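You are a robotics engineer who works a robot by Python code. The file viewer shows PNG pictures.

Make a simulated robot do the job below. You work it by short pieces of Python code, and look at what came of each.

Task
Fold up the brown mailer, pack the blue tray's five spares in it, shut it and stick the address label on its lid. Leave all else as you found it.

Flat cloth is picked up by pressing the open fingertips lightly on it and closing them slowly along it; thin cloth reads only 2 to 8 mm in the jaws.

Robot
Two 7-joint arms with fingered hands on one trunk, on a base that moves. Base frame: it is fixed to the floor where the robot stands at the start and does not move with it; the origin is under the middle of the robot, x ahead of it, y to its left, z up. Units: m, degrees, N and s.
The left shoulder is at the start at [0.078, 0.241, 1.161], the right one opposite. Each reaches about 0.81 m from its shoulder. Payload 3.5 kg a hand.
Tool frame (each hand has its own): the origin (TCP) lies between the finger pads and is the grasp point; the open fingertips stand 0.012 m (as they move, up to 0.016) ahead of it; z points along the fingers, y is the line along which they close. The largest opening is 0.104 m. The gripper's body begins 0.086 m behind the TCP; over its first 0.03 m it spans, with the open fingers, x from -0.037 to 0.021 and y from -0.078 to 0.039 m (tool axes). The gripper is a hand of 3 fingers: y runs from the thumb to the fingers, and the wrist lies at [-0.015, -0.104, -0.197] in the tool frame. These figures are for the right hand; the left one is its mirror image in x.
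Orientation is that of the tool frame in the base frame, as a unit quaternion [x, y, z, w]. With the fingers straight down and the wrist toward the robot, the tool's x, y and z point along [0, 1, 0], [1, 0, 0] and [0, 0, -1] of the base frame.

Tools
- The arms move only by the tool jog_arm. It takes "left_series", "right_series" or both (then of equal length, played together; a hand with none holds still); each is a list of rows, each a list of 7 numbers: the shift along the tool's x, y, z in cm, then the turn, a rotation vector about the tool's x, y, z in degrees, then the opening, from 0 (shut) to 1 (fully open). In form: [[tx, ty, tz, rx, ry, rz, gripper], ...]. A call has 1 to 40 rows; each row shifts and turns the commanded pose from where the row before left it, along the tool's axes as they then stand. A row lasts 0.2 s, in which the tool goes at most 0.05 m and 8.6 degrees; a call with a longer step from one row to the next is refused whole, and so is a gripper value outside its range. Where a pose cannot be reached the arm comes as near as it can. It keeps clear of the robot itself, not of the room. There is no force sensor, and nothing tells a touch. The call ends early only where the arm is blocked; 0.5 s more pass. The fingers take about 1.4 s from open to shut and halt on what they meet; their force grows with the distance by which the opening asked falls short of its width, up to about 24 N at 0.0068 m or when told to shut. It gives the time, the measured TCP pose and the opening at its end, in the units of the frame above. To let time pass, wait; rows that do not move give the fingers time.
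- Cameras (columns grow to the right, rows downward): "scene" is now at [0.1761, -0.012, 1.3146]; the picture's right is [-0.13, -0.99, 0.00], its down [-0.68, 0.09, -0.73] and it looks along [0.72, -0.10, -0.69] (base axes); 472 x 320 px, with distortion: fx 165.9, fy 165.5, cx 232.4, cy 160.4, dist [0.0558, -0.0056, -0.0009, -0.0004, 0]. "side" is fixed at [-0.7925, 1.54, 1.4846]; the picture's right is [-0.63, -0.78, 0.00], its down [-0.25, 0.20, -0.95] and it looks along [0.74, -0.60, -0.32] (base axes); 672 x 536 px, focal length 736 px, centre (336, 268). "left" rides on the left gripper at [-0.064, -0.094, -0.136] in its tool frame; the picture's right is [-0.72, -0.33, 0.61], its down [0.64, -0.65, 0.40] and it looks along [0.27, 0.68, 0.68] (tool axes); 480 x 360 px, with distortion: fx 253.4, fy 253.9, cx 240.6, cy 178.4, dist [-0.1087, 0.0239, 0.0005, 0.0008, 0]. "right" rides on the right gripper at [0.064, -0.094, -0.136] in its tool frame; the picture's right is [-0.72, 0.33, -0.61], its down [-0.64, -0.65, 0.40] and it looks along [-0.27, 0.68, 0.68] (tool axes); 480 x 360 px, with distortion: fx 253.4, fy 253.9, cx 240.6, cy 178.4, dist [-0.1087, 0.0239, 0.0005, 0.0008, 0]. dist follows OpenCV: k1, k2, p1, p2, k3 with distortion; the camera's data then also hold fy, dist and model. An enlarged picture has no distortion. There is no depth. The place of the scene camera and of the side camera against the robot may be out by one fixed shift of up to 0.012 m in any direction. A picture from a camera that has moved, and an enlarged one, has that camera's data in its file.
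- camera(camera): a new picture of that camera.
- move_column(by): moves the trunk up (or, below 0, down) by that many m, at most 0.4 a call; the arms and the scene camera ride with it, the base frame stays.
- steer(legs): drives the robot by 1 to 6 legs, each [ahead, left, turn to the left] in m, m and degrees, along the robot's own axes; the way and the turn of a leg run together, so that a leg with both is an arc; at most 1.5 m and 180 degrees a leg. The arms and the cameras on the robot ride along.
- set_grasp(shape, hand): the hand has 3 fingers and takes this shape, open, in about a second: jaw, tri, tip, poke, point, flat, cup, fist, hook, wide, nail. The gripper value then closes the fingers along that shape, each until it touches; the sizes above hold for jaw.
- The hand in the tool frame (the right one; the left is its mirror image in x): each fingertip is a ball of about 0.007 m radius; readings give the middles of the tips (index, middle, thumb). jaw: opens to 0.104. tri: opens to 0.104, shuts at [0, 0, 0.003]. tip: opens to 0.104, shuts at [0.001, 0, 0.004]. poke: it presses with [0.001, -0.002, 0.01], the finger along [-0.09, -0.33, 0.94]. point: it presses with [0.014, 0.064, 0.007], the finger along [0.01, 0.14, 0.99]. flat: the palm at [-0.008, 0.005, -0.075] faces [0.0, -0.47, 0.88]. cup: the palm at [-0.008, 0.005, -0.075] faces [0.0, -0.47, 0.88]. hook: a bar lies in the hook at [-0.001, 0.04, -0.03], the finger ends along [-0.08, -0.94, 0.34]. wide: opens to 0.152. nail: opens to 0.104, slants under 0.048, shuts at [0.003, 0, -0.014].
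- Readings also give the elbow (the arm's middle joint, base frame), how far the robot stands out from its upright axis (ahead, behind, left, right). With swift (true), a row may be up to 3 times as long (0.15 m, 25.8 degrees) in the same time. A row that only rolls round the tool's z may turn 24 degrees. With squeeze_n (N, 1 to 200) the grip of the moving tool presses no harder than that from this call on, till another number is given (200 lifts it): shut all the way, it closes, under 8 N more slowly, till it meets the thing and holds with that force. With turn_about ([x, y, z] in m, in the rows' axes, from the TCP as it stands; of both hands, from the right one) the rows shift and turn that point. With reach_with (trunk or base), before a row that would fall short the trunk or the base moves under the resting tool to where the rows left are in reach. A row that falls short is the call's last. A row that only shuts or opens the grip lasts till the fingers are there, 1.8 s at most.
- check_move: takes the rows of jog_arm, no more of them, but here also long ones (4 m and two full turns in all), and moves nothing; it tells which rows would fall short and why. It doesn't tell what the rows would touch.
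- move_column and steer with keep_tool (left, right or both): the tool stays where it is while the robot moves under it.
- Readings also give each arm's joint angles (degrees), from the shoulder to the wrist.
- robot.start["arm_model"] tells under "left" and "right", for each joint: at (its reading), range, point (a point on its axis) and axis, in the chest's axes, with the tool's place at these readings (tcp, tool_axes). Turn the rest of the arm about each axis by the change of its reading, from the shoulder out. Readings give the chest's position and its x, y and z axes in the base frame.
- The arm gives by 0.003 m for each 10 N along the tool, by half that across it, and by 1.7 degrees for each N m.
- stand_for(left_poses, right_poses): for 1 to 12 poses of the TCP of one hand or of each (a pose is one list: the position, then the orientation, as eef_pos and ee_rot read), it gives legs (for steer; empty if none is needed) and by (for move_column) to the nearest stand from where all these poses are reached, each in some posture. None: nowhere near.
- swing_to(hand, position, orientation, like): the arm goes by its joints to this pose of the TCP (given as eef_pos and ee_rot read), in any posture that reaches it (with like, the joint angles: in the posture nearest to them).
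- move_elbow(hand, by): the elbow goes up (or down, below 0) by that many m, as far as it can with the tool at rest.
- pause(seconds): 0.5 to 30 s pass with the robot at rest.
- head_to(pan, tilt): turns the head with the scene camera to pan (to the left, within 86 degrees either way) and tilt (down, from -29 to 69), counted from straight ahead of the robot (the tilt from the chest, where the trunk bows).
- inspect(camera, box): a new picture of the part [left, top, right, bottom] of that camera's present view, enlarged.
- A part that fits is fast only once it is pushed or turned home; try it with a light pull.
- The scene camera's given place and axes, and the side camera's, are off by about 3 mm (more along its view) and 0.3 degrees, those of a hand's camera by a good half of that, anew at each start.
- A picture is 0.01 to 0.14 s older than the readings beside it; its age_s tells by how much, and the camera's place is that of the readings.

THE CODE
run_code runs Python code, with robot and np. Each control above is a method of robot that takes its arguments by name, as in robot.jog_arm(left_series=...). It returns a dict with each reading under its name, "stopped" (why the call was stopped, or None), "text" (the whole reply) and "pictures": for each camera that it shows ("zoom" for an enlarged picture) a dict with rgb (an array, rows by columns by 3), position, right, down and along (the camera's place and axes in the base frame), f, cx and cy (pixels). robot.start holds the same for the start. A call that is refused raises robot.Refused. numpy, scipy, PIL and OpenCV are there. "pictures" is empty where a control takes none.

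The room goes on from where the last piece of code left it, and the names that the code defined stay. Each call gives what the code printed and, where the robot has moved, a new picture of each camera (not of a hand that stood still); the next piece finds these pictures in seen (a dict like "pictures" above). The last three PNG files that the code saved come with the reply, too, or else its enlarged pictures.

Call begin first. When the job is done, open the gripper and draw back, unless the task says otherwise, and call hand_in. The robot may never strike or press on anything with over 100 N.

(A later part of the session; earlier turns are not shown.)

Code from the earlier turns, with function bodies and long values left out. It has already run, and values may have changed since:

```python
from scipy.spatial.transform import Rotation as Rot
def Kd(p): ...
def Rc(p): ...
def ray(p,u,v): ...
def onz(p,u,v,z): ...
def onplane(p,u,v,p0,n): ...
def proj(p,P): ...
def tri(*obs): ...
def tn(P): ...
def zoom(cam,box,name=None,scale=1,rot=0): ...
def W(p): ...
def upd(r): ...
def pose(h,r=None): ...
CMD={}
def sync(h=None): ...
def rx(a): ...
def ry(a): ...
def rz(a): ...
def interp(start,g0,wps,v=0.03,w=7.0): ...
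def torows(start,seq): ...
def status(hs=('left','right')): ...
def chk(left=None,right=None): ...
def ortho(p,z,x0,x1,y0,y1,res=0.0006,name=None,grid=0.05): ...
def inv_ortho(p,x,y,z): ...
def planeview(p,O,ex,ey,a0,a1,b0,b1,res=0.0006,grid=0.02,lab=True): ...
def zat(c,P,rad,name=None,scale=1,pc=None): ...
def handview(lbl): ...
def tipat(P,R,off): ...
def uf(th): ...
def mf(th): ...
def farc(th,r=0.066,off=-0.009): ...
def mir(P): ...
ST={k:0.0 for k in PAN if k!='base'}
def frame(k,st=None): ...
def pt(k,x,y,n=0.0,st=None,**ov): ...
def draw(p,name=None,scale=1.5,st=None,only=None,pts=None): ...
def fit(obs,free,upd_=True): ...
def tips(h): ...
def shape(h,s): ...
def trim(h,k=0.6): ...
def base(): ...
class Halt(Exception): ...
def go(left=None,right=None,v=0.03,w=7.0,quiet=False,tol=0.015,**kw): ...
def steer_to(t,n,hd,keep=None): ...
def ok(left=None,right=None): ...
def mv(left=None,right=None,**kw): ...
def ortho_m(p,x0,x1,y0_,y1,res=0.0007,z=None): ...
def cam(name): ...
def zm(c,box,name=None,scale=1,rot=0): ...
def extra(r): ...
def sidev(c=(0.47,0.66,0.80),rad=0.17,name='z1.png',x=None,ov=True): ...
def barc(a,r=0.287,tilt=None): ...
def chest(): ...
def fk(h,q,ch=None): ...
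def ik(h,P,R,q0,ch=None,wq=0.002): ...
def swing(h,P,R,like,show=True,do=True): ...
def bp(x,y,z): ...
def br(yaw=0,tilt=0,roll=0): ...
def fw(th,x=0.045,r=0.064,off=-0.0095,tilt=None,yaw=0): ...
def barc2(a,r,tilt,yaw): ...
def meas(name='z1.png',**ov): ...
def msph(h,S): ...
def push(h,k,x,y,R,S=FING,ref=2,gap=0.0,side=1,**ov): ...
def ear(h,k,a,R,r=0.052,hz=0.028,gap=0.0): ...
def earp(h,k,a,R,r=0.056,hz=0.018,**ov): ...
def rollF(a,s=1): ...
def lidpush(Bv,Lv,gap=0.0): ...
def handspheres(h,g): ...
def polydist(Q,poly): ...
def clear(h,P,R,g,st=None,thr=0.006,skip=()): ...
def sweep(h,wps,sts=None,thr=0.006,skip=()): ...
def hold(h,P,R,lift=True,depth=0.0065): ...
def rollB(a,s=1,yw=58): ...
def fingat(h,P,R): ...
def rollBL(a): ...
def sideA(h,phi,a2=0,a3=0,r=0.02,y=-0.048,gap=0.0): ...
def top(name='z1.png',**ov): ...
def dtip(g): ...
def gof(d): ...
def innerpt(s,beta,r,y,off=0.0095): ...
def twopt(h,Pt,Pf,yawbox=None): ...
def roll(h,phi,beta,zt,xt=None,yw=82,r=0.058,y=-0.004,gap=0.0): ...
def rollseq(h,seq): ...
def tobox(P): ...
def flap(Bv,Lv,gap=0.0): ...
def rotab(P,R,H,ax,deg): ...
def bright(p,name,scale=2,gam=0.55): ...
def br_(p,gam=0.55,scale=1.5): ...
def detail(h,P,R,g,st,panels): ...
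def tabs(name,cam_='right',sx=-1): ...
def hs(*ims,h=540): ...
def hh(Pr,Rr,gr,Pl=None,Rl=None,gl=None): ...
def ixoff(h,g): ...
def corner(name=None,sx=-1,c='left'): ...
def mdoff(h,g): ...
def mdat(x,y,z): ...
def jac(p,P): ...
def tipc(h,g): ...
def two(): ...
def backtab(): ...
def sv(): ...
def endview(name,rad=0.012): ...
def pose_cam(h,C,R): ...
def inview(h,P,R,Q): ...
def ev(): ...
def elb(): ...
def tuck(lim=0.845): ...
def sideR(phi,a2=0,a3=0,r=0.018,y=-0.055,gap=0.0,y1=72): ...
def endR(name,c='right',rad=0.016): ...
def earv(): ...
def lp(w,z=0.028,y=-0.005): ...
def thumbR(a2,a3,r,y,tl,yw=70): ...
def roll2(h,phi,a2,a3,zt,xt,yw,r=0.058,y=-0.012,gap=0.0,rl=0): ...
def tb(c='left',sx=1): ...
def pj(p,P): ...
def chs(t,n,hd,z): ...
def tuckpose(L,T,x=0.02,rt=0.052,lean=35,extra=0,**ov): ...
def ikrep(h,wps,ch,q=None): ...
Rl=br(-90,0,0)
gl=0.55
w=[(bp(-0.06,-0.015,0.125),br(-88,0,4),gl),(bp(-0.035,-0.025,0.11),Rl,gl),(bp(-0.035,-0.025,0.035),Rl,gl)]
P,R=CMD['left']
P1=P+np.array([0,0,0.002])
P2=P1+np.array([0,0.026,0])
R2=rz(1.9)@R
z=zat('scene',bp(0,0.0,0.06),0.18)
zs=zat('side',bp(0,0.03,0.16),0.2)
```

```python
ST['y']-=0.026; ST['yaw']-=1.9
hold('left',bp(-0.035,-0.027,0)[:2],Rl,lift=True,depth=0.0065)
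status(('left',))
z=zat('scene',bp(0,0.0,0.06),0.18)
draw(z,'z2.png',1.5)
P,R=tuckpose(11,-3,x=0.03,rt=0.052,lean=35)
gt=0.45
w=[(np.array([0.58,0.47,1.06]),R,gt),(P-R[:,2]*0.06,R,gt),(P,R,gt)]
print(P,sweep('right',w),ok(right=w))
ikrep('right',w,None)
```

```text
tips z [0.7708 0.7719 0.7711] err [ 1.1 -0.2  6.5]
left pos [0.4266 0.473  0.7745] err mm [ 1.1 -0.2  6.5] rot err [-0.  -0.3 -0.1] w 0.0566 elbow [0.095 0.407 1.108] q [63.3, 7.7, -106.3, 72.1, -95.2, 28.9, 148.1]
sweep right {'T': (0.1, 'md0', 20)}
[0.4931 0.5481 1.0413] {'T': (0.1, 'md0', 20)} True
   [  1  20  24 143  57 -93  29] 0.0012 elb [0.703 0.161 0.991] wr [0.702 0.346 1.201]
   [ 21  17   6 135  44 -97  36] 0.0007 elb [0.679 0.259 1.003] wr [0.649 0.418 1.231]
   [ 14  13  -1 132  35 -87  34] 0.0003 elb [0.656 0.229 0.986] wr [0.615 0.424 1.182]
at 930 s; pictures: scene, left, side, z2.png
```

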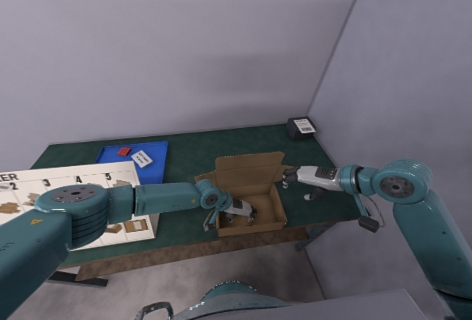

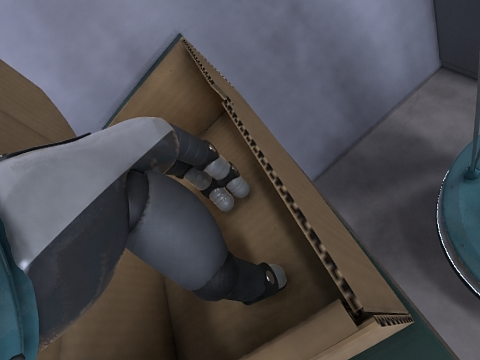

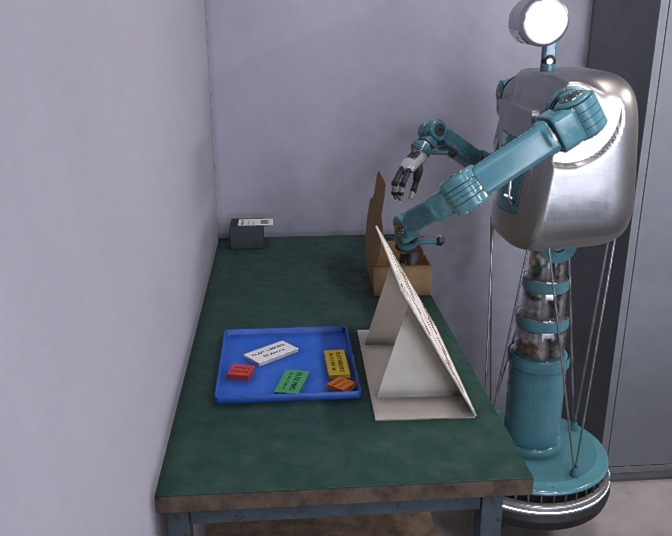

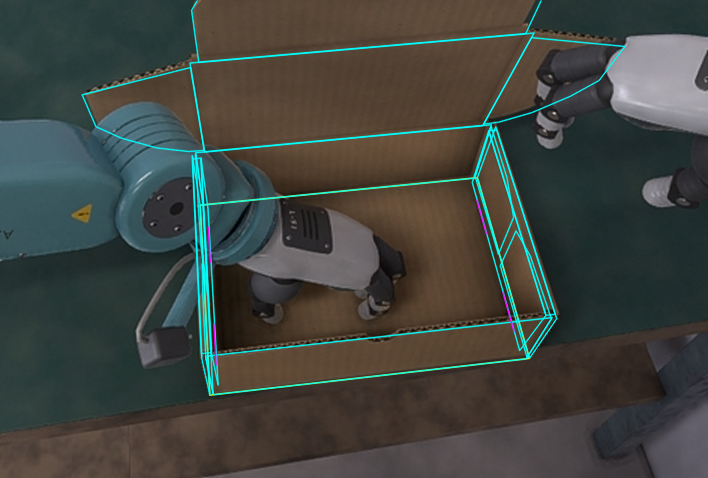

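```python
Pa=P-R[:,2]*0.07
w=[(np.array([0.58,0.46,1.05]),R,gt),(Pa+np.array([0,-0.05,0.003]),R,gt),(Pa,R,gt),(P,R,gt,0.012)]
print(sweep('right',w),ok(right=w))
go(right=w,v=0.025); trim('right'); status()
zs=zat('side',bp(0,0.05,0.24),0.12)
draw(zs,'z1.png',1.2,only=['L','T','B'])
```

```text
sweep right {}
11 rows: right hand would fall short: row 3, 4 (row 3: joint 4 at its end (1 is at the shoulder); short by 0.007 m and 5.0 degrees; another posture of the arm reaches the last pose; with reach_with the robot looks for a place from which the rows are in reach)
{} False
HALT None ['right hand out of reach, approached as far as the arm can: row 9 (row 9: joint 4 at its end (1 is at the shoulder); short by 0.007 m and 6.0 degrees)']
right pos [0.5803 0.4588 1.0446] err mm [ 87.2 -89.3   3.3] rot err [ 2.  -3.2  4.3] w 0.0462 elbow [0.708 0.137 0.991] q [-3.6, 21.0, 23.7, 143.8, 57.9, -88.6, 22.0]
Traceback (most recent call last):
  File "code203", line 4, in <module>
    go(right=w,v=0.025); trim('right'); status()
    ~~^^^^^^^^^^^^^^^^^
  File "code35", line 19, in go
    raise Halt()
Halt
at 932 s; pictures: scene, right, side
```

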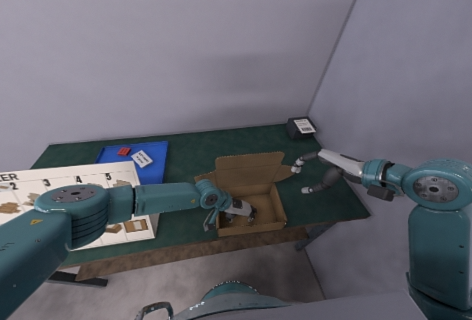

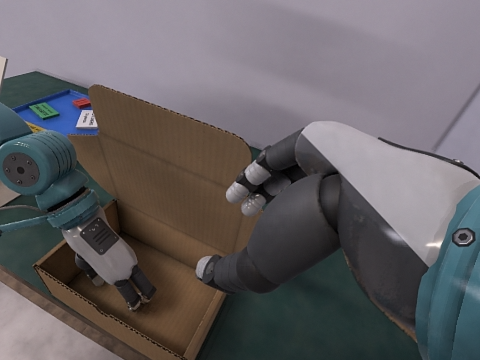

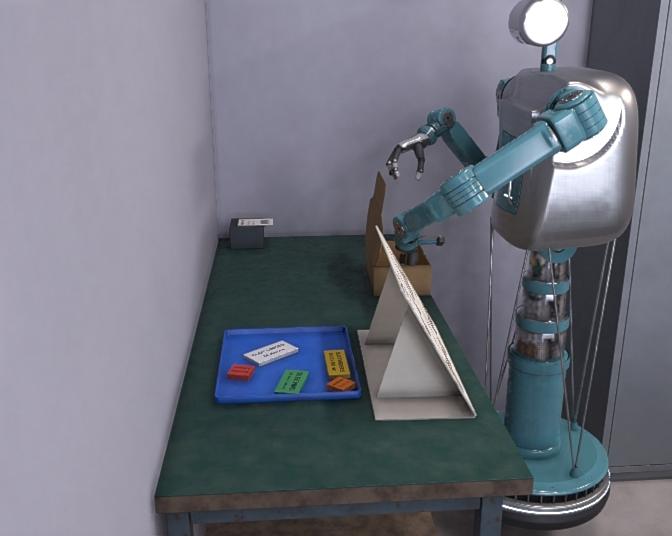

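```python
w=[(np.array([0.60,0.495,1.06]),R,gt),(np.array([0.585,0.54,1.095]),R,gt),(Pa,R,gt),(P,R,gt,0.012)]
print(sweep('right',w))
assert ok(right=w)
go(right=w,v=0.025); trim('right'); status()
zs=zat('side',bp(0,0.05,0.24),0.12)
draw(zs,'z1.png',1.2,only=['L','T','B'])
```

```text
sweep right {}
{}
right pos [0.4916 0.5476 1.0405] err mm [-1.4 -0.5 -0.8] rot err [ 0.  -0.4  0.1] w 0.0462 elbow [0.676 0.229 0.992] q [14.2, 17.3, -3.4, 131.9, 36.0, -84.7, 36.9]
left pos [0.4267 0.4732 0.775 ] err mm [1.1 0.1 7. ] rot err [ 0.1 -0.1  0.1] w 0.0578 elbow [0.095 0.406 1.108] q [63.3, 7.6, -106.4, 71.9, -95.4, 28.8, 148.4]
right pos [0.4916 0.5476 1.0405] err mm [-0.6 -0.2 -0.3] rot err [ 0.  -0.2  0. ] w 0.0462 elbow [0.676 0.229 0.992] q [14.2, 17.3, -3.4, 131.9, 36.0, -84.7, 36.9]
at 935 s; pictures: scene, right, side, z1.png
```

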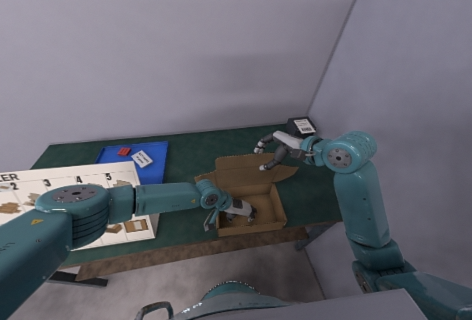

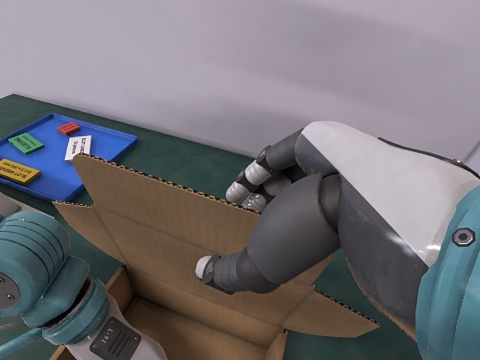

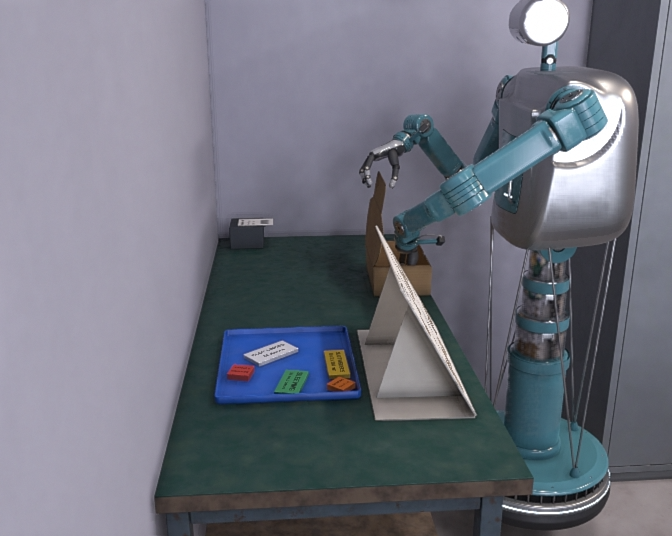

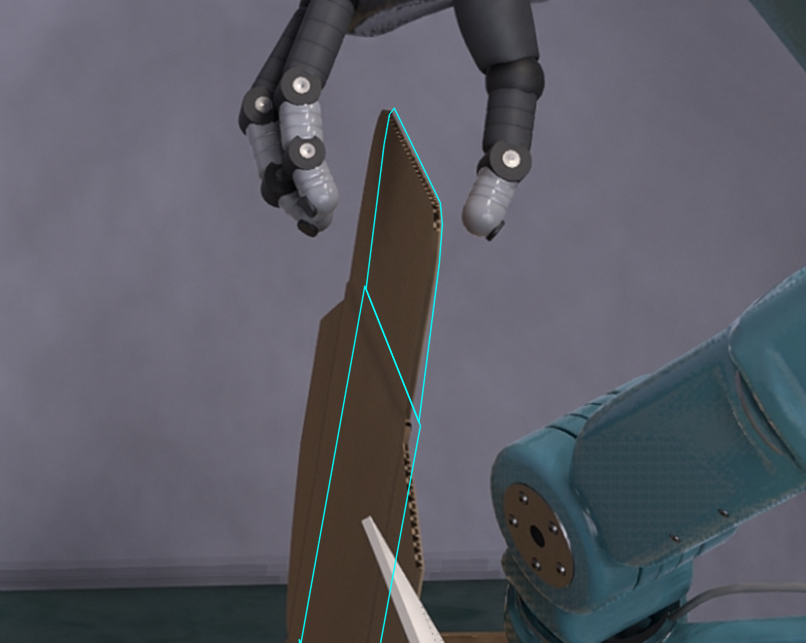

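```python
go(right=[(P,R,0.0)],quiet=True); upd(robot.pause(seconds=0.8))
def tp(L,T,ex=0): 
    a=tuckpose(L,T,x=0.03,rt=0.052,lean=35,extra=ex); return (a[0],a[1],0.0)
w=[tp(12,2,8),tp(12,8,12),tp(9,18,10)]
assert ok(right=w)
go(right=w,v=0.005,w=3); status()
def sidelid(name='z1.png',c=(0,0.08,0.18),rad=0.16,sc=1.2,**ov):
    st=dict(ST); st.update(ov)
    zs=zat('side',bp(*c),rad)
    draw(zs,name,sc,st=st,only=['L','T','B','LR','LL','F','L1'])
    return zs
sidelid(L=9,T=18);
```

```text
right pos [0.4934 0.5363 1.0375] err mm [ 0.7 -0.5  0. ] rot err [-0.4  0.1  0.1] w 0.0001 elbow [0.675 0.114 0.982] q [-8.6, 16.3, -1.7, 136.4, 33.8, -43.6, 15.2]
left pos [0.4267 0.4735 0.7746] err mm [1.2 0.3 6.6] rot err [ 0.1 -0.1  0. ] w 0.0573 elbow [0.095 0.408 1.108] q [63.3, 7.6, -106.3, 71.9, -95.2, 28.8, 148.0]
right pos [0.4934 0.5363 1.0375] err mm [ 0.7 -0.5  0. ] rot err [-0.4  0.1  0.1] w 0.0001 elbow [0.675 0.114 0.982] q [-8.6, 16.3, -1.7, 136.4, 33.8, -43.6, 15.2]
at 939 s; pictures: scene, right, side, z1.png
```

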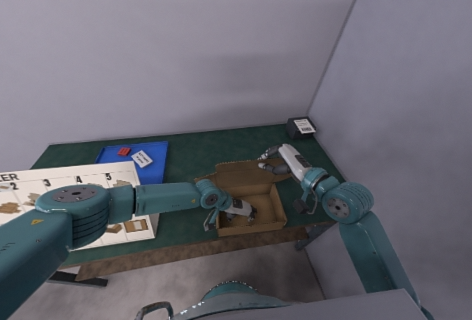

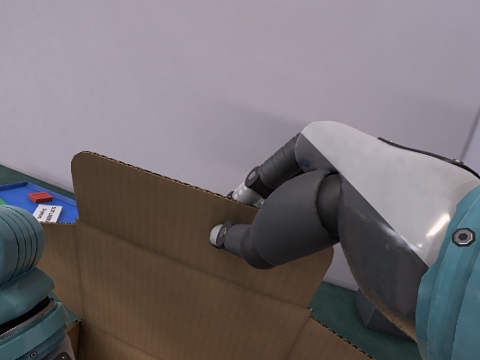

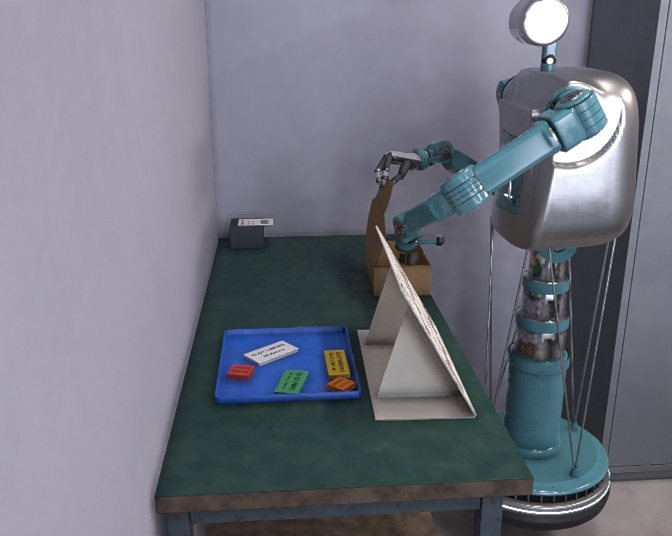

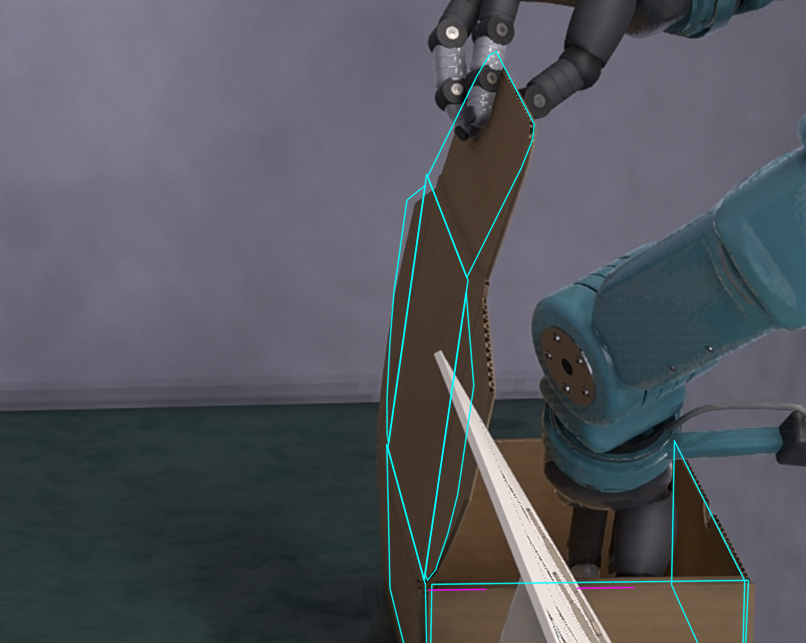

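```python
w=[tp(5,27,8),tp(0,36,6),tp(-8,48,4)]
assert ok(right=w)
go(right=w,v=0.003,w=3); status()
sidelid(L=-8,T=48);
```

```text
right pos [0.4953 0.5692 1.0375] err mm [ 1.5 -1.5  7.3] rot err [ 0.3  0.4 -0.1] w 0.0001 elbow [0.682 0.129 0.982] q [-5.1, 18.4, -4.7, 128.2, 37.1, -31.0, 9.4]
left pos [0.4254 0.474  0.775 ] err mm [-0.2  0.9  7. ] rot err [ 0.2 -0.1  0.1] w 0.0577 elbow [0.095 0.408 1.108] q [63.3, 7.5, -106.3, 71.8, -95.2, 28.8, 148.0]
right pos [0.4953 0.5692 1.0375] err mm [ 1.5 -1.5  7.3] rot err [ 0.3  0.4 -0.1] w 0.0001 elbow [0.682 0.129 0.982] q [-5.1, 18.4, -4.7, 128.2, 37.1, -31.0, 9.4]
at 943 s; pictures: scene, right, side, z1.png
```

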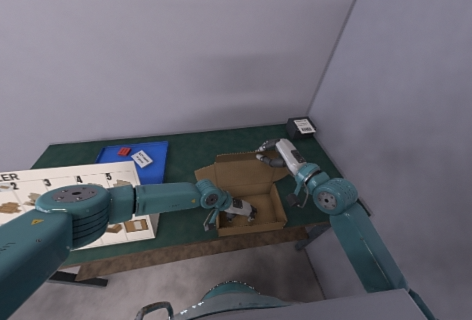

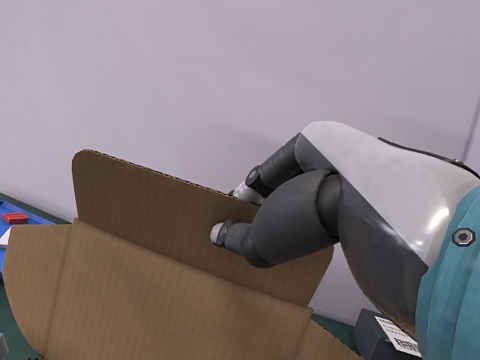

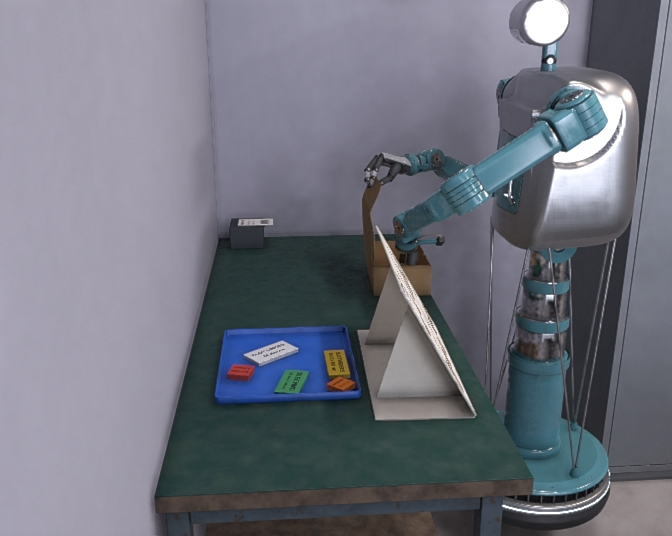

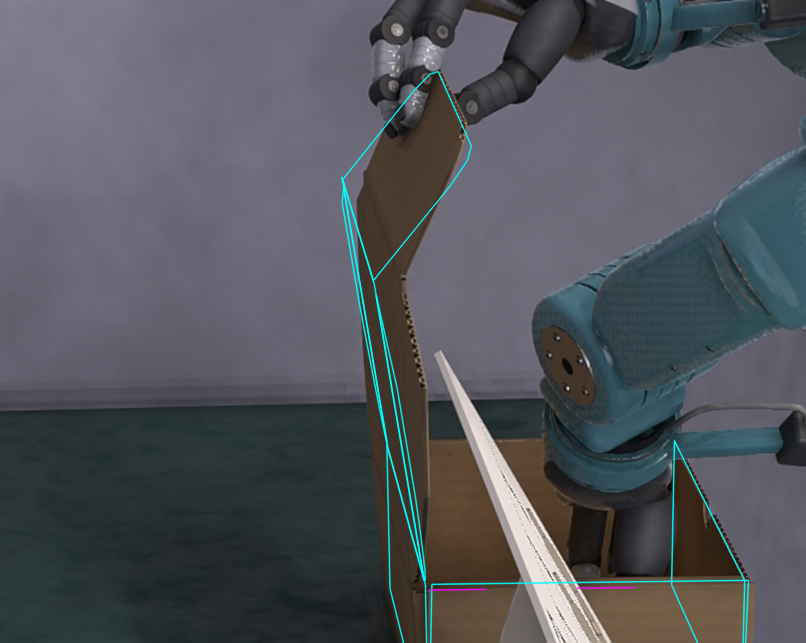

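```python
w=[tp(-14,56,2),tp(-22,65,0)]
assert ok(right=w)
go(right=w,v=0.003,w=3); status()
sidelid(L=-22,T=65);
```

```text
right pos [0.4953 0.6033 1.0224] err mm [ 0.5 -0.   4.6] rot err [ 0.8  0.1 -0.3] w 0.0001 elbow [0.683 0.161 0.983] q [0.7, 18.5, -6.9, 120.4, 38.0, -29.1, 8.4]
left pos [0.427  0.4743 0.7744] err mm [1.4 1.1 6.4] rot err [ 0.1 -0.2 -0.2] w 0.0567 elbow [0.095 0.408 1.108] q [63.2, 7.5, -106.3, 71.7, -95.1, 28.8, 147.7]
right pos [0.4953 0.6033 1.0224] err mm [ 0.5 -0.   4.6] rot err [ 0.8  0.1 -0.3] w 0.0001 elbow [0.683 0.161 0.983] q [0.7, 18.5, -6.9, 120.4, 38.0, -29.1, 8.4]
at 945 s; pictures: scene, right, side, z1.png
```

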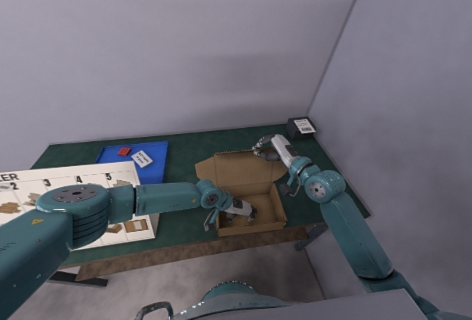

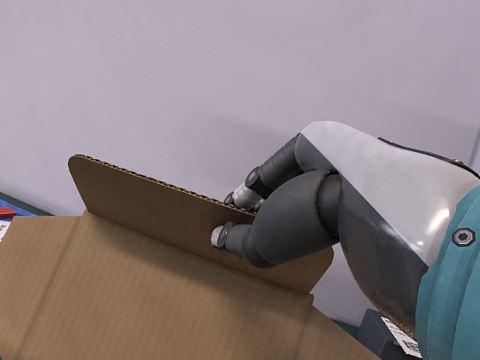

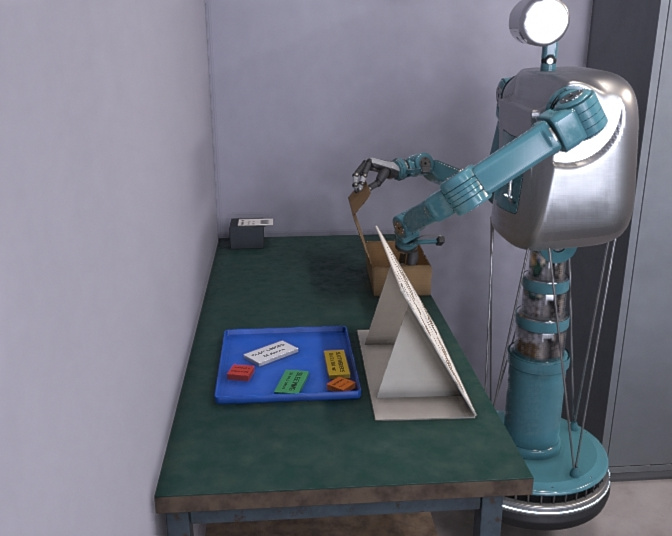

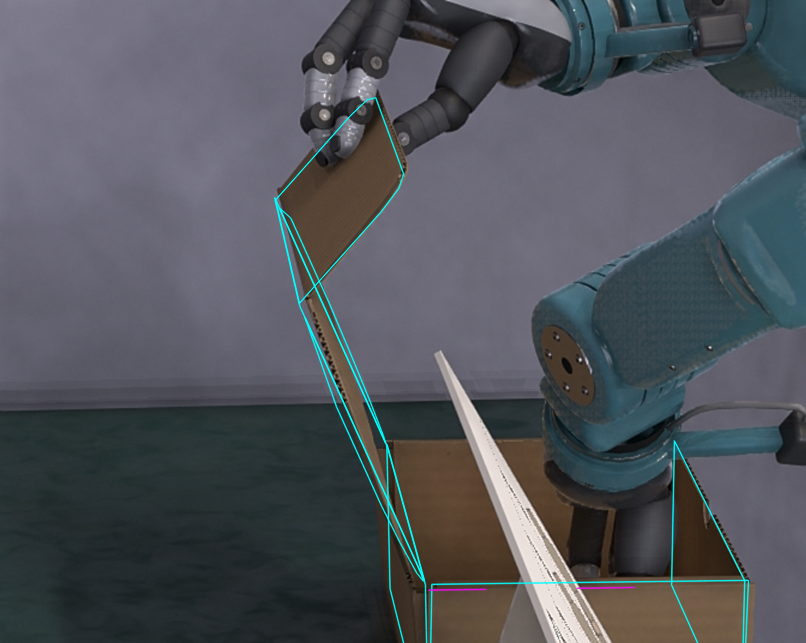

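```python
w=[tp(-32,75,0),tp(-43,85,0),tp(-54,95,0)]
assert ok(right=w)
go(right=w,v=0.005,w=3); status()
sidelid(L=-54,T=95,c=(0,0.1,0.15));
```

```text
right pos [0.4978 0.6686 0.9698] err mm [0.8 1.1 3.6] rot err [ 0.4  0.2 -0.1] w 0.0001 elbow [0.692 0.219 0.997] q [12.6, 21.9, -15.7, 99.1, 47.1, -18.9, 3.6]
left pos [0.4271 0.4745 0.7748] err mm [1.5 1.3 6.8] rot err [ 0.1 -0.3 -0.2] w 0.0574 elbow [0.095 0.408 1.108] q [63.2, 7.6, -106.2, 71.9, -95.1, 28.8, 147.7]
right pos [0.4978 0.6686 0.9698] err mm [0.8 1.1 3.6] rot err [ 0.4  0.2 -0.1] w 0.0001 elbow [0.692 0.219 0.997] q [12.6, 21.9, -15.7, 99.1, 47.1, -18.9, 3.6]
at 949 s; pictures: scene, right, side, z1.png
```

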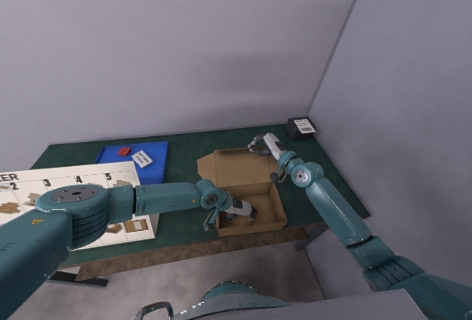

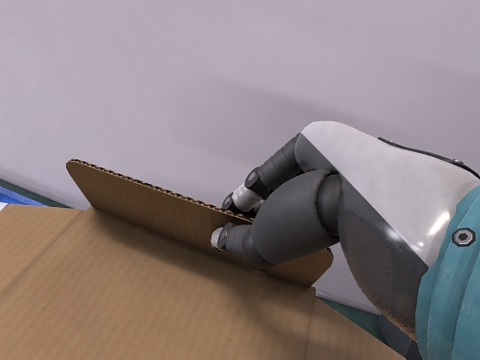

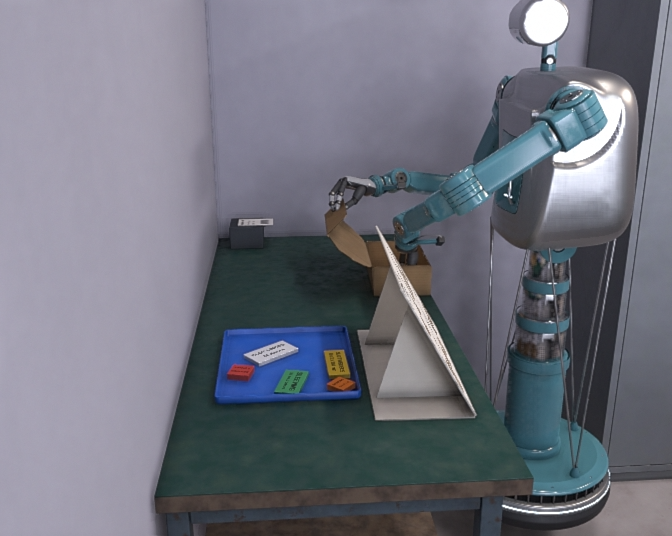

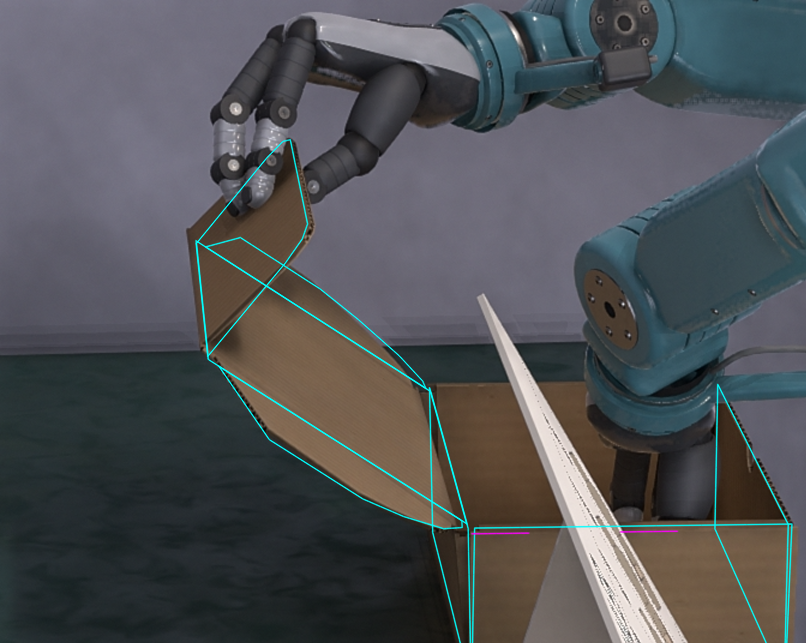

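```python
w=[tp(-42,83,0),tp(-28,70,0),tp(-15,59,0)]
assert ok(right=w)
go(right=w,v=0.008,w=3); 
P,R=CMD['right']
go(right=[(P,R,0.45)],quiet=True); upd(robot.pause(seconds=1.5)); status()
sidelid(L=-15,T=60,c=(0,0.08,0.17));
```

```text
right pos [0.495  0.5845 1.0231] err mm [ 0.7 -1.1 -0.5] rot err [-0.2 -0.1  0.1] w 0.0001 elbow [0.686 0.143 0.986] q [-2.7, 19.6, -6.6, 123.9, 37.1, -28.7, 9.6]
left pos [0.4269 0.4746 0.7746] err mm [1.4 1.5 6.6] rot err [ 0.1 -0.2  0. ] w 0.0563 elbow [0.095 0.405 1.11 ] q [63.3, 7.6, -106.3, 71.9, -95.2, 28.8, 147.9]
right pos [0.4958 0.5845 1.0228] err mm [ 1.5 -1.1 -0.8] rot err [-0.1  0.  -0. ] w 0.0463 elbow [0.686 0.146 0.986] q [-2.7, 19.6, -6.5, 124.0, 37.1, -28.9, 9.7]
at 956 s; pictures: scene, right, side, z1.png
```

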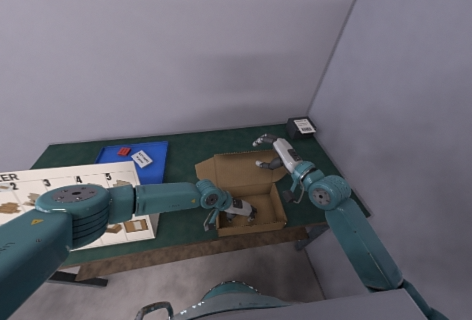

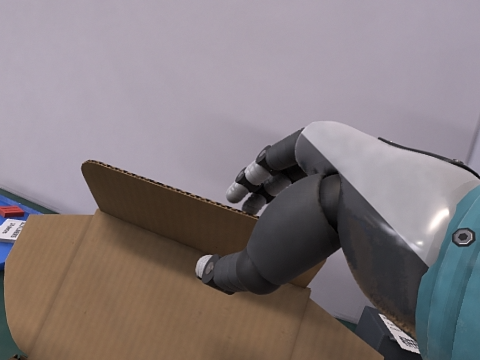

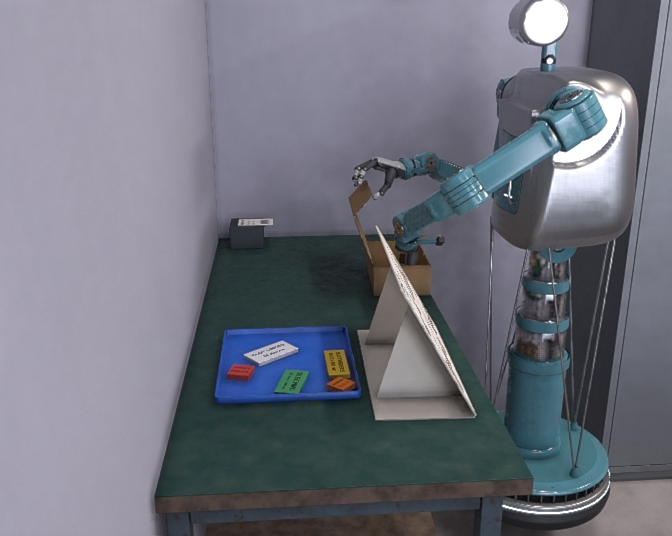

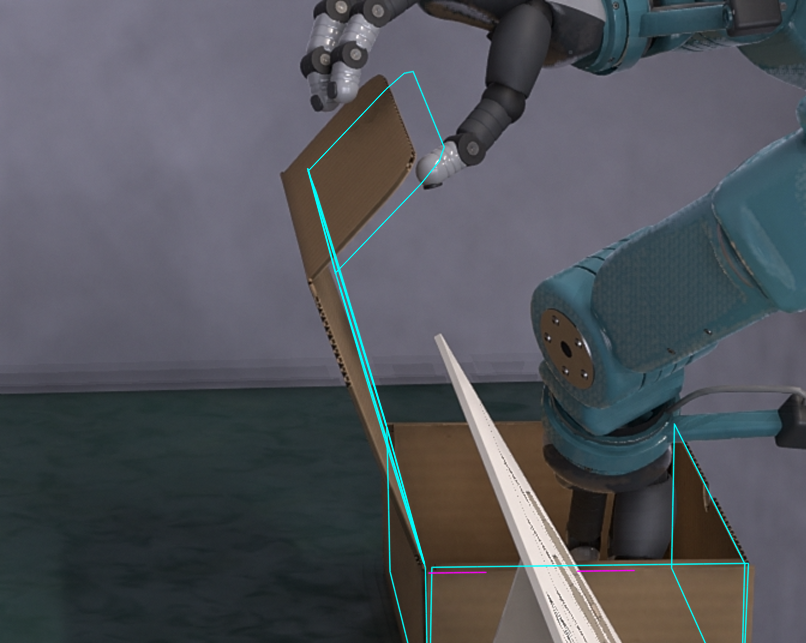

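```python
ST.update(L=-20,T=64,B=87.5)
def flappose(h,a,L,s=0.07,d=0.055,lean=65,yawx=0,g=0.7,gap=0.0,Lref=-10):
    sx=1 if h=='right' else -1; k='LR' if sx>0 else 'LL'
    st=dict(ST); st['L']=Lref
    Rk,_=frame('L',st); ex,ey,en=Rk[:,0],Rk[:,1],Rk[:,2]
    al=np.radians(lean)
    z=-np.cos(al)*ey-sx*np.sin(al)*ex; y=-en; R=np.stack([np.cross(y,z),y,z],1)
    R=Rot.from_rotvec(ey*np.radians(sx*yawx)).as_matrix()@R
    st['L']=L; st[k]=a
    Rf,_=frame(k,st); no=-Rf[:,2]
    C=np.array(pt(k,sx*(0.11+d),0.157+s,st=st)).reshape(3)
    o=[R@ixoff(h,g),R@mdoff(h,g)]; m=(o[0]+o[1])/2
    lead=max(-(oo-m)@no for oo in o)
    P=C+no*(0.0075+0.0012+lead+gap)-m
    return P,R,st
sched=[(0,-20,0.012,10),(0,-20,0,10),(8,-13,0,10),(18,-7,0,8),(30,-1,0,5),(45,2,0,0),(60,2,0,0),(75,-1,0,-4),(90,-8,0,-8),(105,-17,0,-14),(118,-24,0,-18),(128,-29,0,-22)]
WF=[]
for a,L,gap,yx in sched:
    P,R,st=flappose('right',a,L,gap=gap,yawx=yx)
    WF.append((P,R,0.7))
    c=clear('right',P,R,0.7,st=st,thr=0.012)
    print(a,L,np.round(tobox(P),3),{k:(float(v[0]),v[1]) for k,v in c.items()},hh(P,R,0.7))
ikrep('right',WF[::3],None)
```

```text
0 -20 [0.174 0.087 0.152] {'LR': (10.2, 'ix0')} (181.2, 'th0', 'md2')
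0 -20 [0.174 0.076 0.156] {'LR': (-1.8, 'ix0')} (180.3, 'th0', 'md2')
8 -13 [0.175 0.06  0.162] {'LR': (-1.7, 'ix0')} (180.8, 'th0', 'md2')
18 -7 [0.173 0.043 0.166] {'LR': (-1.7, 'ix0')} (177.4, 'th0', 'md2')
30 -1 [0.168 0.024 0.167] {'LR': (-1.5, 'ix0')} (170.2, 'md0', 'md2')
45 2 [0.158 0.007 0.166] {'LR': (-1.4, 'ix0')} (158.2, 'th0', 'palm')
60 2 [ 0.149 -0.003  0.166] {'LR': (-1.0, 'ix0')} (147.3, 'md0', 'md2')
75 -1 [ 0.134 -0.007  0.169] {'LR': (-0.8, 'ix0')} (136.1, 'th0', 'palm')
90 -8 [ 0.118 -0.003  0.175] {'LR': (-0.5, 'ix0')} (121.9, 'th0', 'palm')
105 -17 [0.099 0.01  0.18 ] {'LR': (-0.3, 'ix0')} (105.9, 'th0', 'palm')
118 -24 [0.082 0.023 0.182] {'LR': (-0.1, 'ix0')} (93.4, 'th0', 'palm')
128 -29 [0.07  0.035 0.181] {'LR': (0.1, 'ix0')} (82.8, 'th0', 'palm')
   [ 23  28  10  63  87 -83  -2] 0.0032 elb [0.731 0.263 1.03 ] wr [0.837 0.52  0.994]
   [ 11  28  15  81  88 -82   5] 0.0007 elb [0.734 0.207 1.013] wr [0.832 0.469 1.01 ]
   [ -5  22  22 102  82 -75  15] 0.0008 elb [0.708 0.132 0.995] wr [0.792 0.398 1.016]
   [ -9   9  19 119  60 -68  31] 0.001 elb [0.645 0.108 0.978] wr [0.71  0.373 1.039]
at 956 s; pictures: none, as the robot has not moved
```

```python
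P,R=CMD['right']
P0,R0,_=WF[0]
w=[(P-R[:,2]*0.035+np.array([0.02,0,0.0]),R,0.55),(np.array([0.63,0.555,1.04]),R,0.7),(P0+np.array([0.04,0,0.05]),R0,0.7),(P0+np.array([0.035,0,0.012]),R0,0.7),(P0,R0,0.7,0.01)]
print(sweep('right',w))
ikrep('right',w,None)
assert ok(right=w)
go(right=w,v=0.025); trim('right'); status()
z=zat('scene',bp(0.12,0.08,0.13),0.12)
draw(z,'z2.png',1.5,only=['L','T','LR','R1','R2'])
sidelid();
```

```text
sweep right {}
{}
   [ -7  27   0 129  44 -29  11] 0.0003 elb [0.724 0.125 1.002] wr [0.653 0.382 1.089]
   [-14  32  17 122  82 -30 -18] 0.0033 elb [0.755 0.097 1.025] wr [0.749 0.371 1.084]
   [ 25  39   2  65 100 -81   2] 0.003 elb [0.779 0.258 1.063] wr [0.877 0.52  1.044]
   [ 26  37   0  58  99 -81  -5] 0.0004 elb [0.767 0.265 1.056] wr [0.872 0.52  1.006]
   [ 23  34   0  63  97 -76  -3] 0.0003 elb [0.755 0.257 1.042] wr [0.837 0.52  0.994]
right pos [0.6402 0.5812 0.9117] err mm [1.7 1.  0.6] rot err [ 0.  -0.   0.1] w 0.0724 elbow [0.831 0.294 1.154] q [53.6, 58.3, -82.9, 62.4, -12.9, 50.7, 151.5]
left pos [0.4272 0.4747 0.7744] err mm [1.7 1.5 6.4] rot err [ 0.1 -0.3  0. ] w 0.0562 elbow [0.095 0.405 1.11 ] q [63.2, 7.5, -106.2, 71.7, -95.1, 28.8, 147.7]
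right pos [0.6402 0.5812 0.9117] err mm [0.7 0.4 0.2] rot err [ 0. -0.  0.] w 0.0724 elbow [0.831 0.294 1.154] q [53.6, 58.3, -82.9, 62.4, -12.9, 50.7, 151.5]
at 961 s; pictures: scene, right, side, z2.png, z1.png
```

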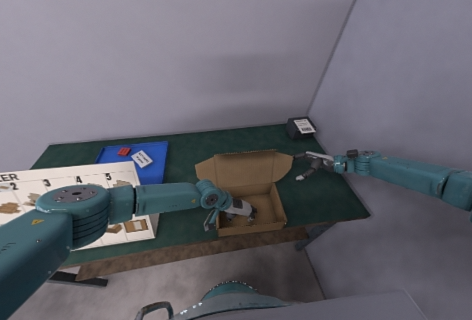

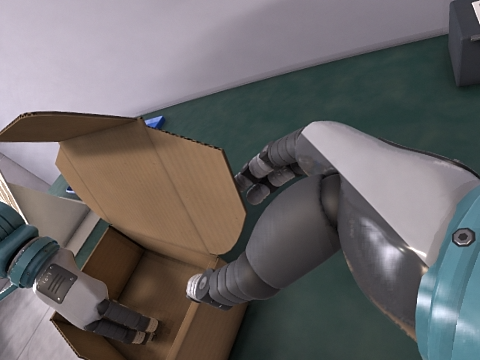

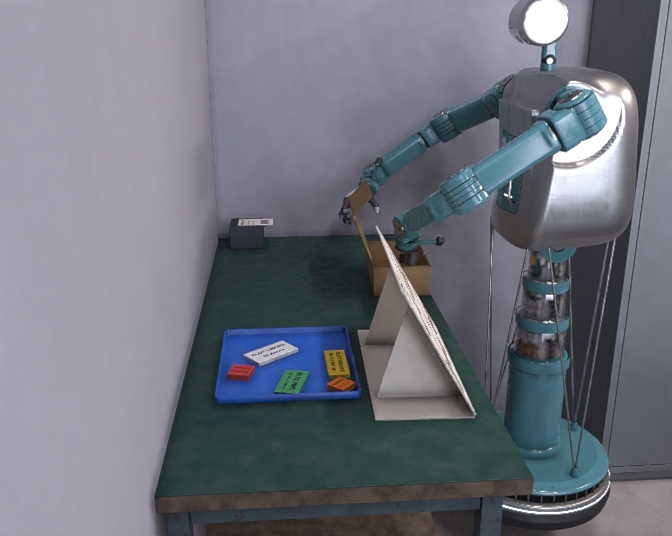

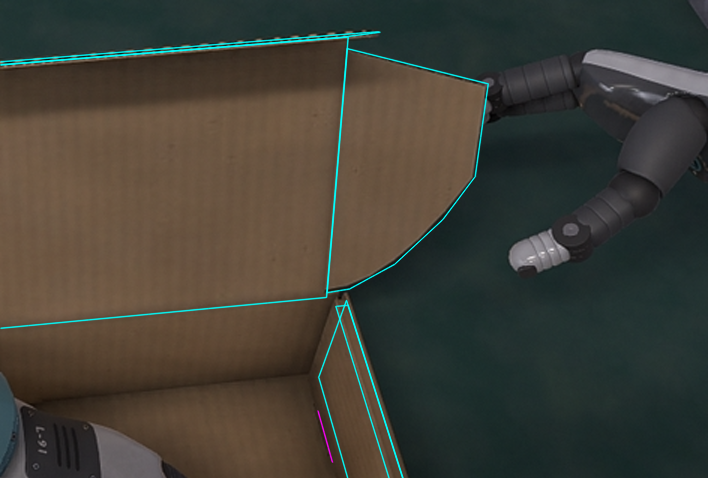

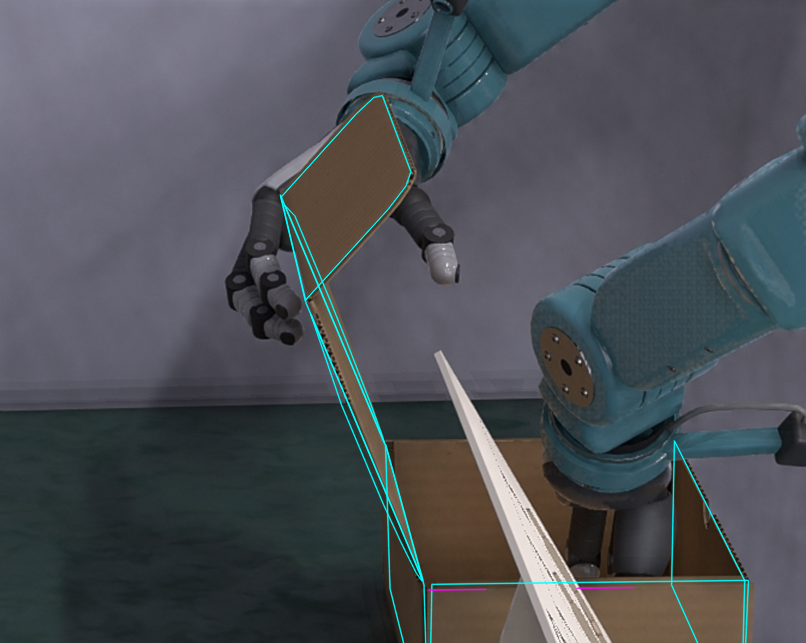

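```python
r=upd(robot.move_elbow(hand='right',by=-0.05)); status(('right',))
ikrep('right',WF[1::2],None)
print(ok(right=WF[1:]))
```

```text
right pos [0.6406 0.5789 0.9104] err mm [ 1.1 -1.9 -1.1] rot err [ 0. -0.  0.] w 0.0724 elbow [0.816 0.269 1.108] q [33.5, 52.7, -44.2, 62.5, -43.2, 57.0, 166.3]
   [ 31  55 -44  67 -42  55 167] 0.0003 elb [0.824 0.253 1.113] wr [0.837 0.509 0.999]
   [ 22  63 -41  81 -38  46 168] 0.0007 elb [0.848 0.218 1.132] wr [0.832 0.469 1.01 ]
   [  7  71 -37  99 -31  27 165] 0.0012 elb [0.868 0.178 1.161] wr [0.802 0.408 1.016]
   [  2  74 -37 108 -31  15 166] 0.0005 elb [0.873 0.169 1.171] wr [0.77  0.382 1.022]
   [ 21  75 -59 119 -15  -9 156] 0.0038 elb [0.873 0.193 1.179] wr [0.71  0.373 1.039]
   [ 27  68 -63 122  -8 -26 150] 0.0009 elb [0.858 0.214 1.151] wr [0.66  0.38  1.044]
True
at 962 s; pictures: scene, side
```

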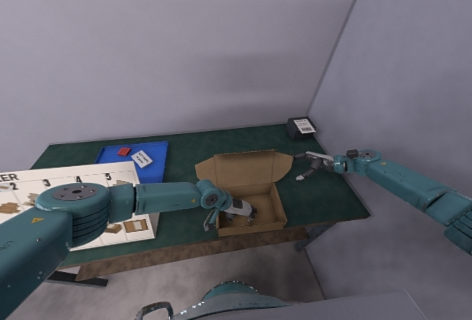

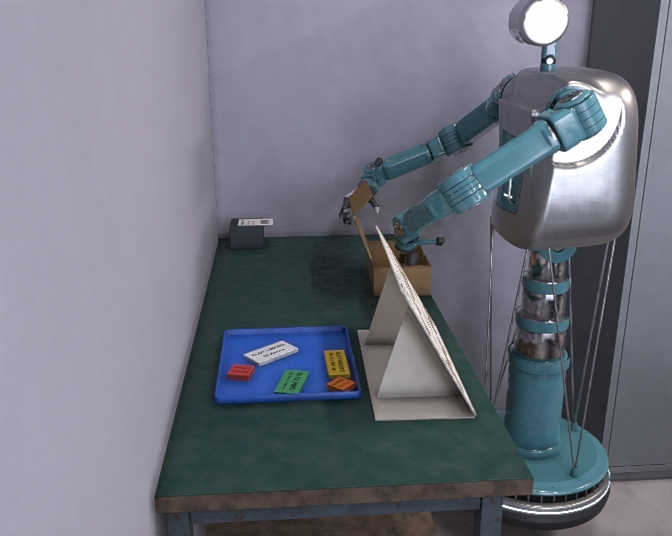

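```python
P,R=CMD['left']
go(left=[(np.array([P[0],P[1],0.783]),R,gl)],v=0.005,quiet=True)
steer_to(0.298,0.1045,0,keep='both')
hold('left',bp(-0.035,-0.027,0)[:2],Rl,lift=False,depth=0.0075)
go(right=[WF[0]],v=0.005); trim('right')
status()
ikrep('right',WF[1::2],None)
print(ok(right=WF[1:]))
```

```text
base [0.2966 0.1037 0.1   ] None []
tips z [0.7709 0.7722 0.7717] err [0.  0.5 8. ]
right pos [0.6375 0.5786 0.9132] err mm [-1.  -1.7  2.1] rot err [ 0.1 -0.1  0.1] w 0.0724 elbow [0.763 0.278 1.116] q [37.0, 52.2, -43.6, 50.0, -41.7, 67.2, 161.0]
left pos [0.4254 0.4735 0.7754] err mm [-0.2  0.3  8.4] rot err [ 0.  -0.2 -0.2] w 0.0571 elbow [0.091 0.396 1.092] q [59.2, -1.6, -100.6, 61.6, -97.3, 33.1, 146.1]
right pos [0.6375 0.5786 0.9132] err mm [-0.4 -0.7  0.8] rot err [ 0. -0.  0.] w 0.0724 elbow [0.763 0.278 1.116] q [37.0, 52.2, -43.6, 50.0, -41.7, 67.2, 161.0]
   [ 34  54 -43  54 -40  66 161] 0.0003 elb [0.768 0.265 1.117] wr [0.837 0.509 0.999]
   [ 24  63 -40  70 -35  57 162] 0.001 elb [0.795 0.222 1.136] wr [0.832 0.469 1.01 ]
   [  6  74 -35  90 -23  36 157] 0.0016 elb [0.818 0.176 1.172] wr [0.802 0.408 1.016]
   [ -4  77 -30 101 -17  25 153] 0.001 elb [0.824 0.163 1.187] wr [0.77  0.382 1.022]
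   [  0  78 -36 113 -15   2 156] 0.0012 elb [0.825 0.168 1.192] wr [0.71  0.373 1.039]
   [ 13  74 -48 118  -5 -15 147] 0.0018 elb [0.817 0.186 1.171] wr [0.66  0.38  1.044]
True
at 967 s; pictures: scene, right, side
```

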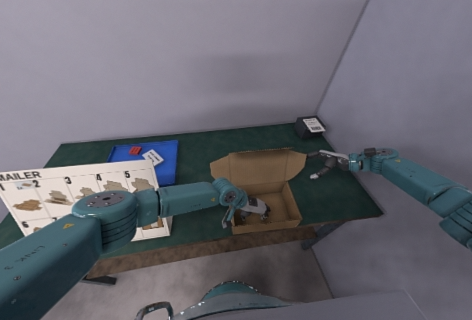

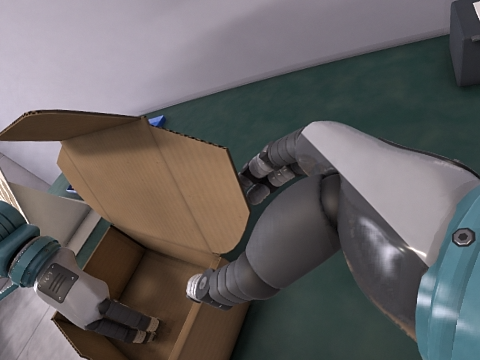

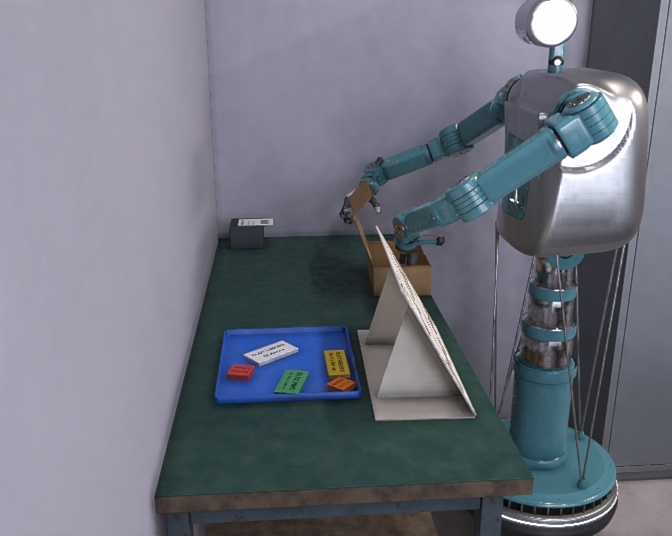

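```python
P,R=CMD['left']
gl=0.85
go(left=[(np.array([P[0],P[1],0.788]),R,0.55),(bp(-0.01,-0.008,0.028),R,gl)],v=0.008,quiet=True)
upd(robot.pause(seconds=0.6))
hold('left',bp(-0.01,-0.008,0)[:2],Rl,lift=False,depth=0.008)
print(clear('left',*pose('left'),gl,st=dict(ST,L=5),thr=0.02))
go(right=WF[1:6],v=0.008,w=3); status()
def flapview(L,a,k='LR',name='z2.png'):
    st=dict(ST); st['L']=L; st[k]=a; sx=1 if k=='LR' else -1
    z=zat('scene',bp(sx*0.1,0.06,0.15),0.12)
    draw(z,name,1.5,st=st,only=['L','T',k,'R1','L1','F'])
    sidelid(**{'L':L,k:a})
flapview(2,45)
```

```text
tips z [0.7703 0.7721 0.7695] err [2.6 0.8 7.2]
{'base': (np.float64(-0.0), 'th0'), 'L': (np.float64(15.9), 'wrist'), 'LL': (np.float64(15.8), 'wrist'), 'T': (np.float64(-3.8), 'wrist'), 'table': (np.float64(3.5), 'th0')}
right pos [0.6193 0.5015 0.9251] err mm [-0.1  0.6 -0.5] rot err [ 0.2 -0.  -0.3] w 0.0722 elbow [0.818 0.175 1.175] q [4.8, 73.7, -34.0, 90.6, -23.2, 35.6, 157.5]
left pos [0.4548 0.4927 0.7736] err mm [3.6 1.4 7.1] rot err [ 0.1 -0.8  0.4] w 0.0894 elbow [0.13  0.381 1.09 ] q [56.2, -9.2, -94.0, 47.7, -93.9, 36.3, 135.3]
right pos [0.6193 0.5015 0.9251] err mm [-0.1  0.6 -0.5] rot err [ 0.2 -0.  -0.3] w 0.0722 elbow [0.818 0.175 1.175] q [4.8, 73.7, -34.0, 90.6, -23.2, 35.6, 157.5]
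at 975 s; pictures: scene, right, left, side, z2.png, z1.png
```

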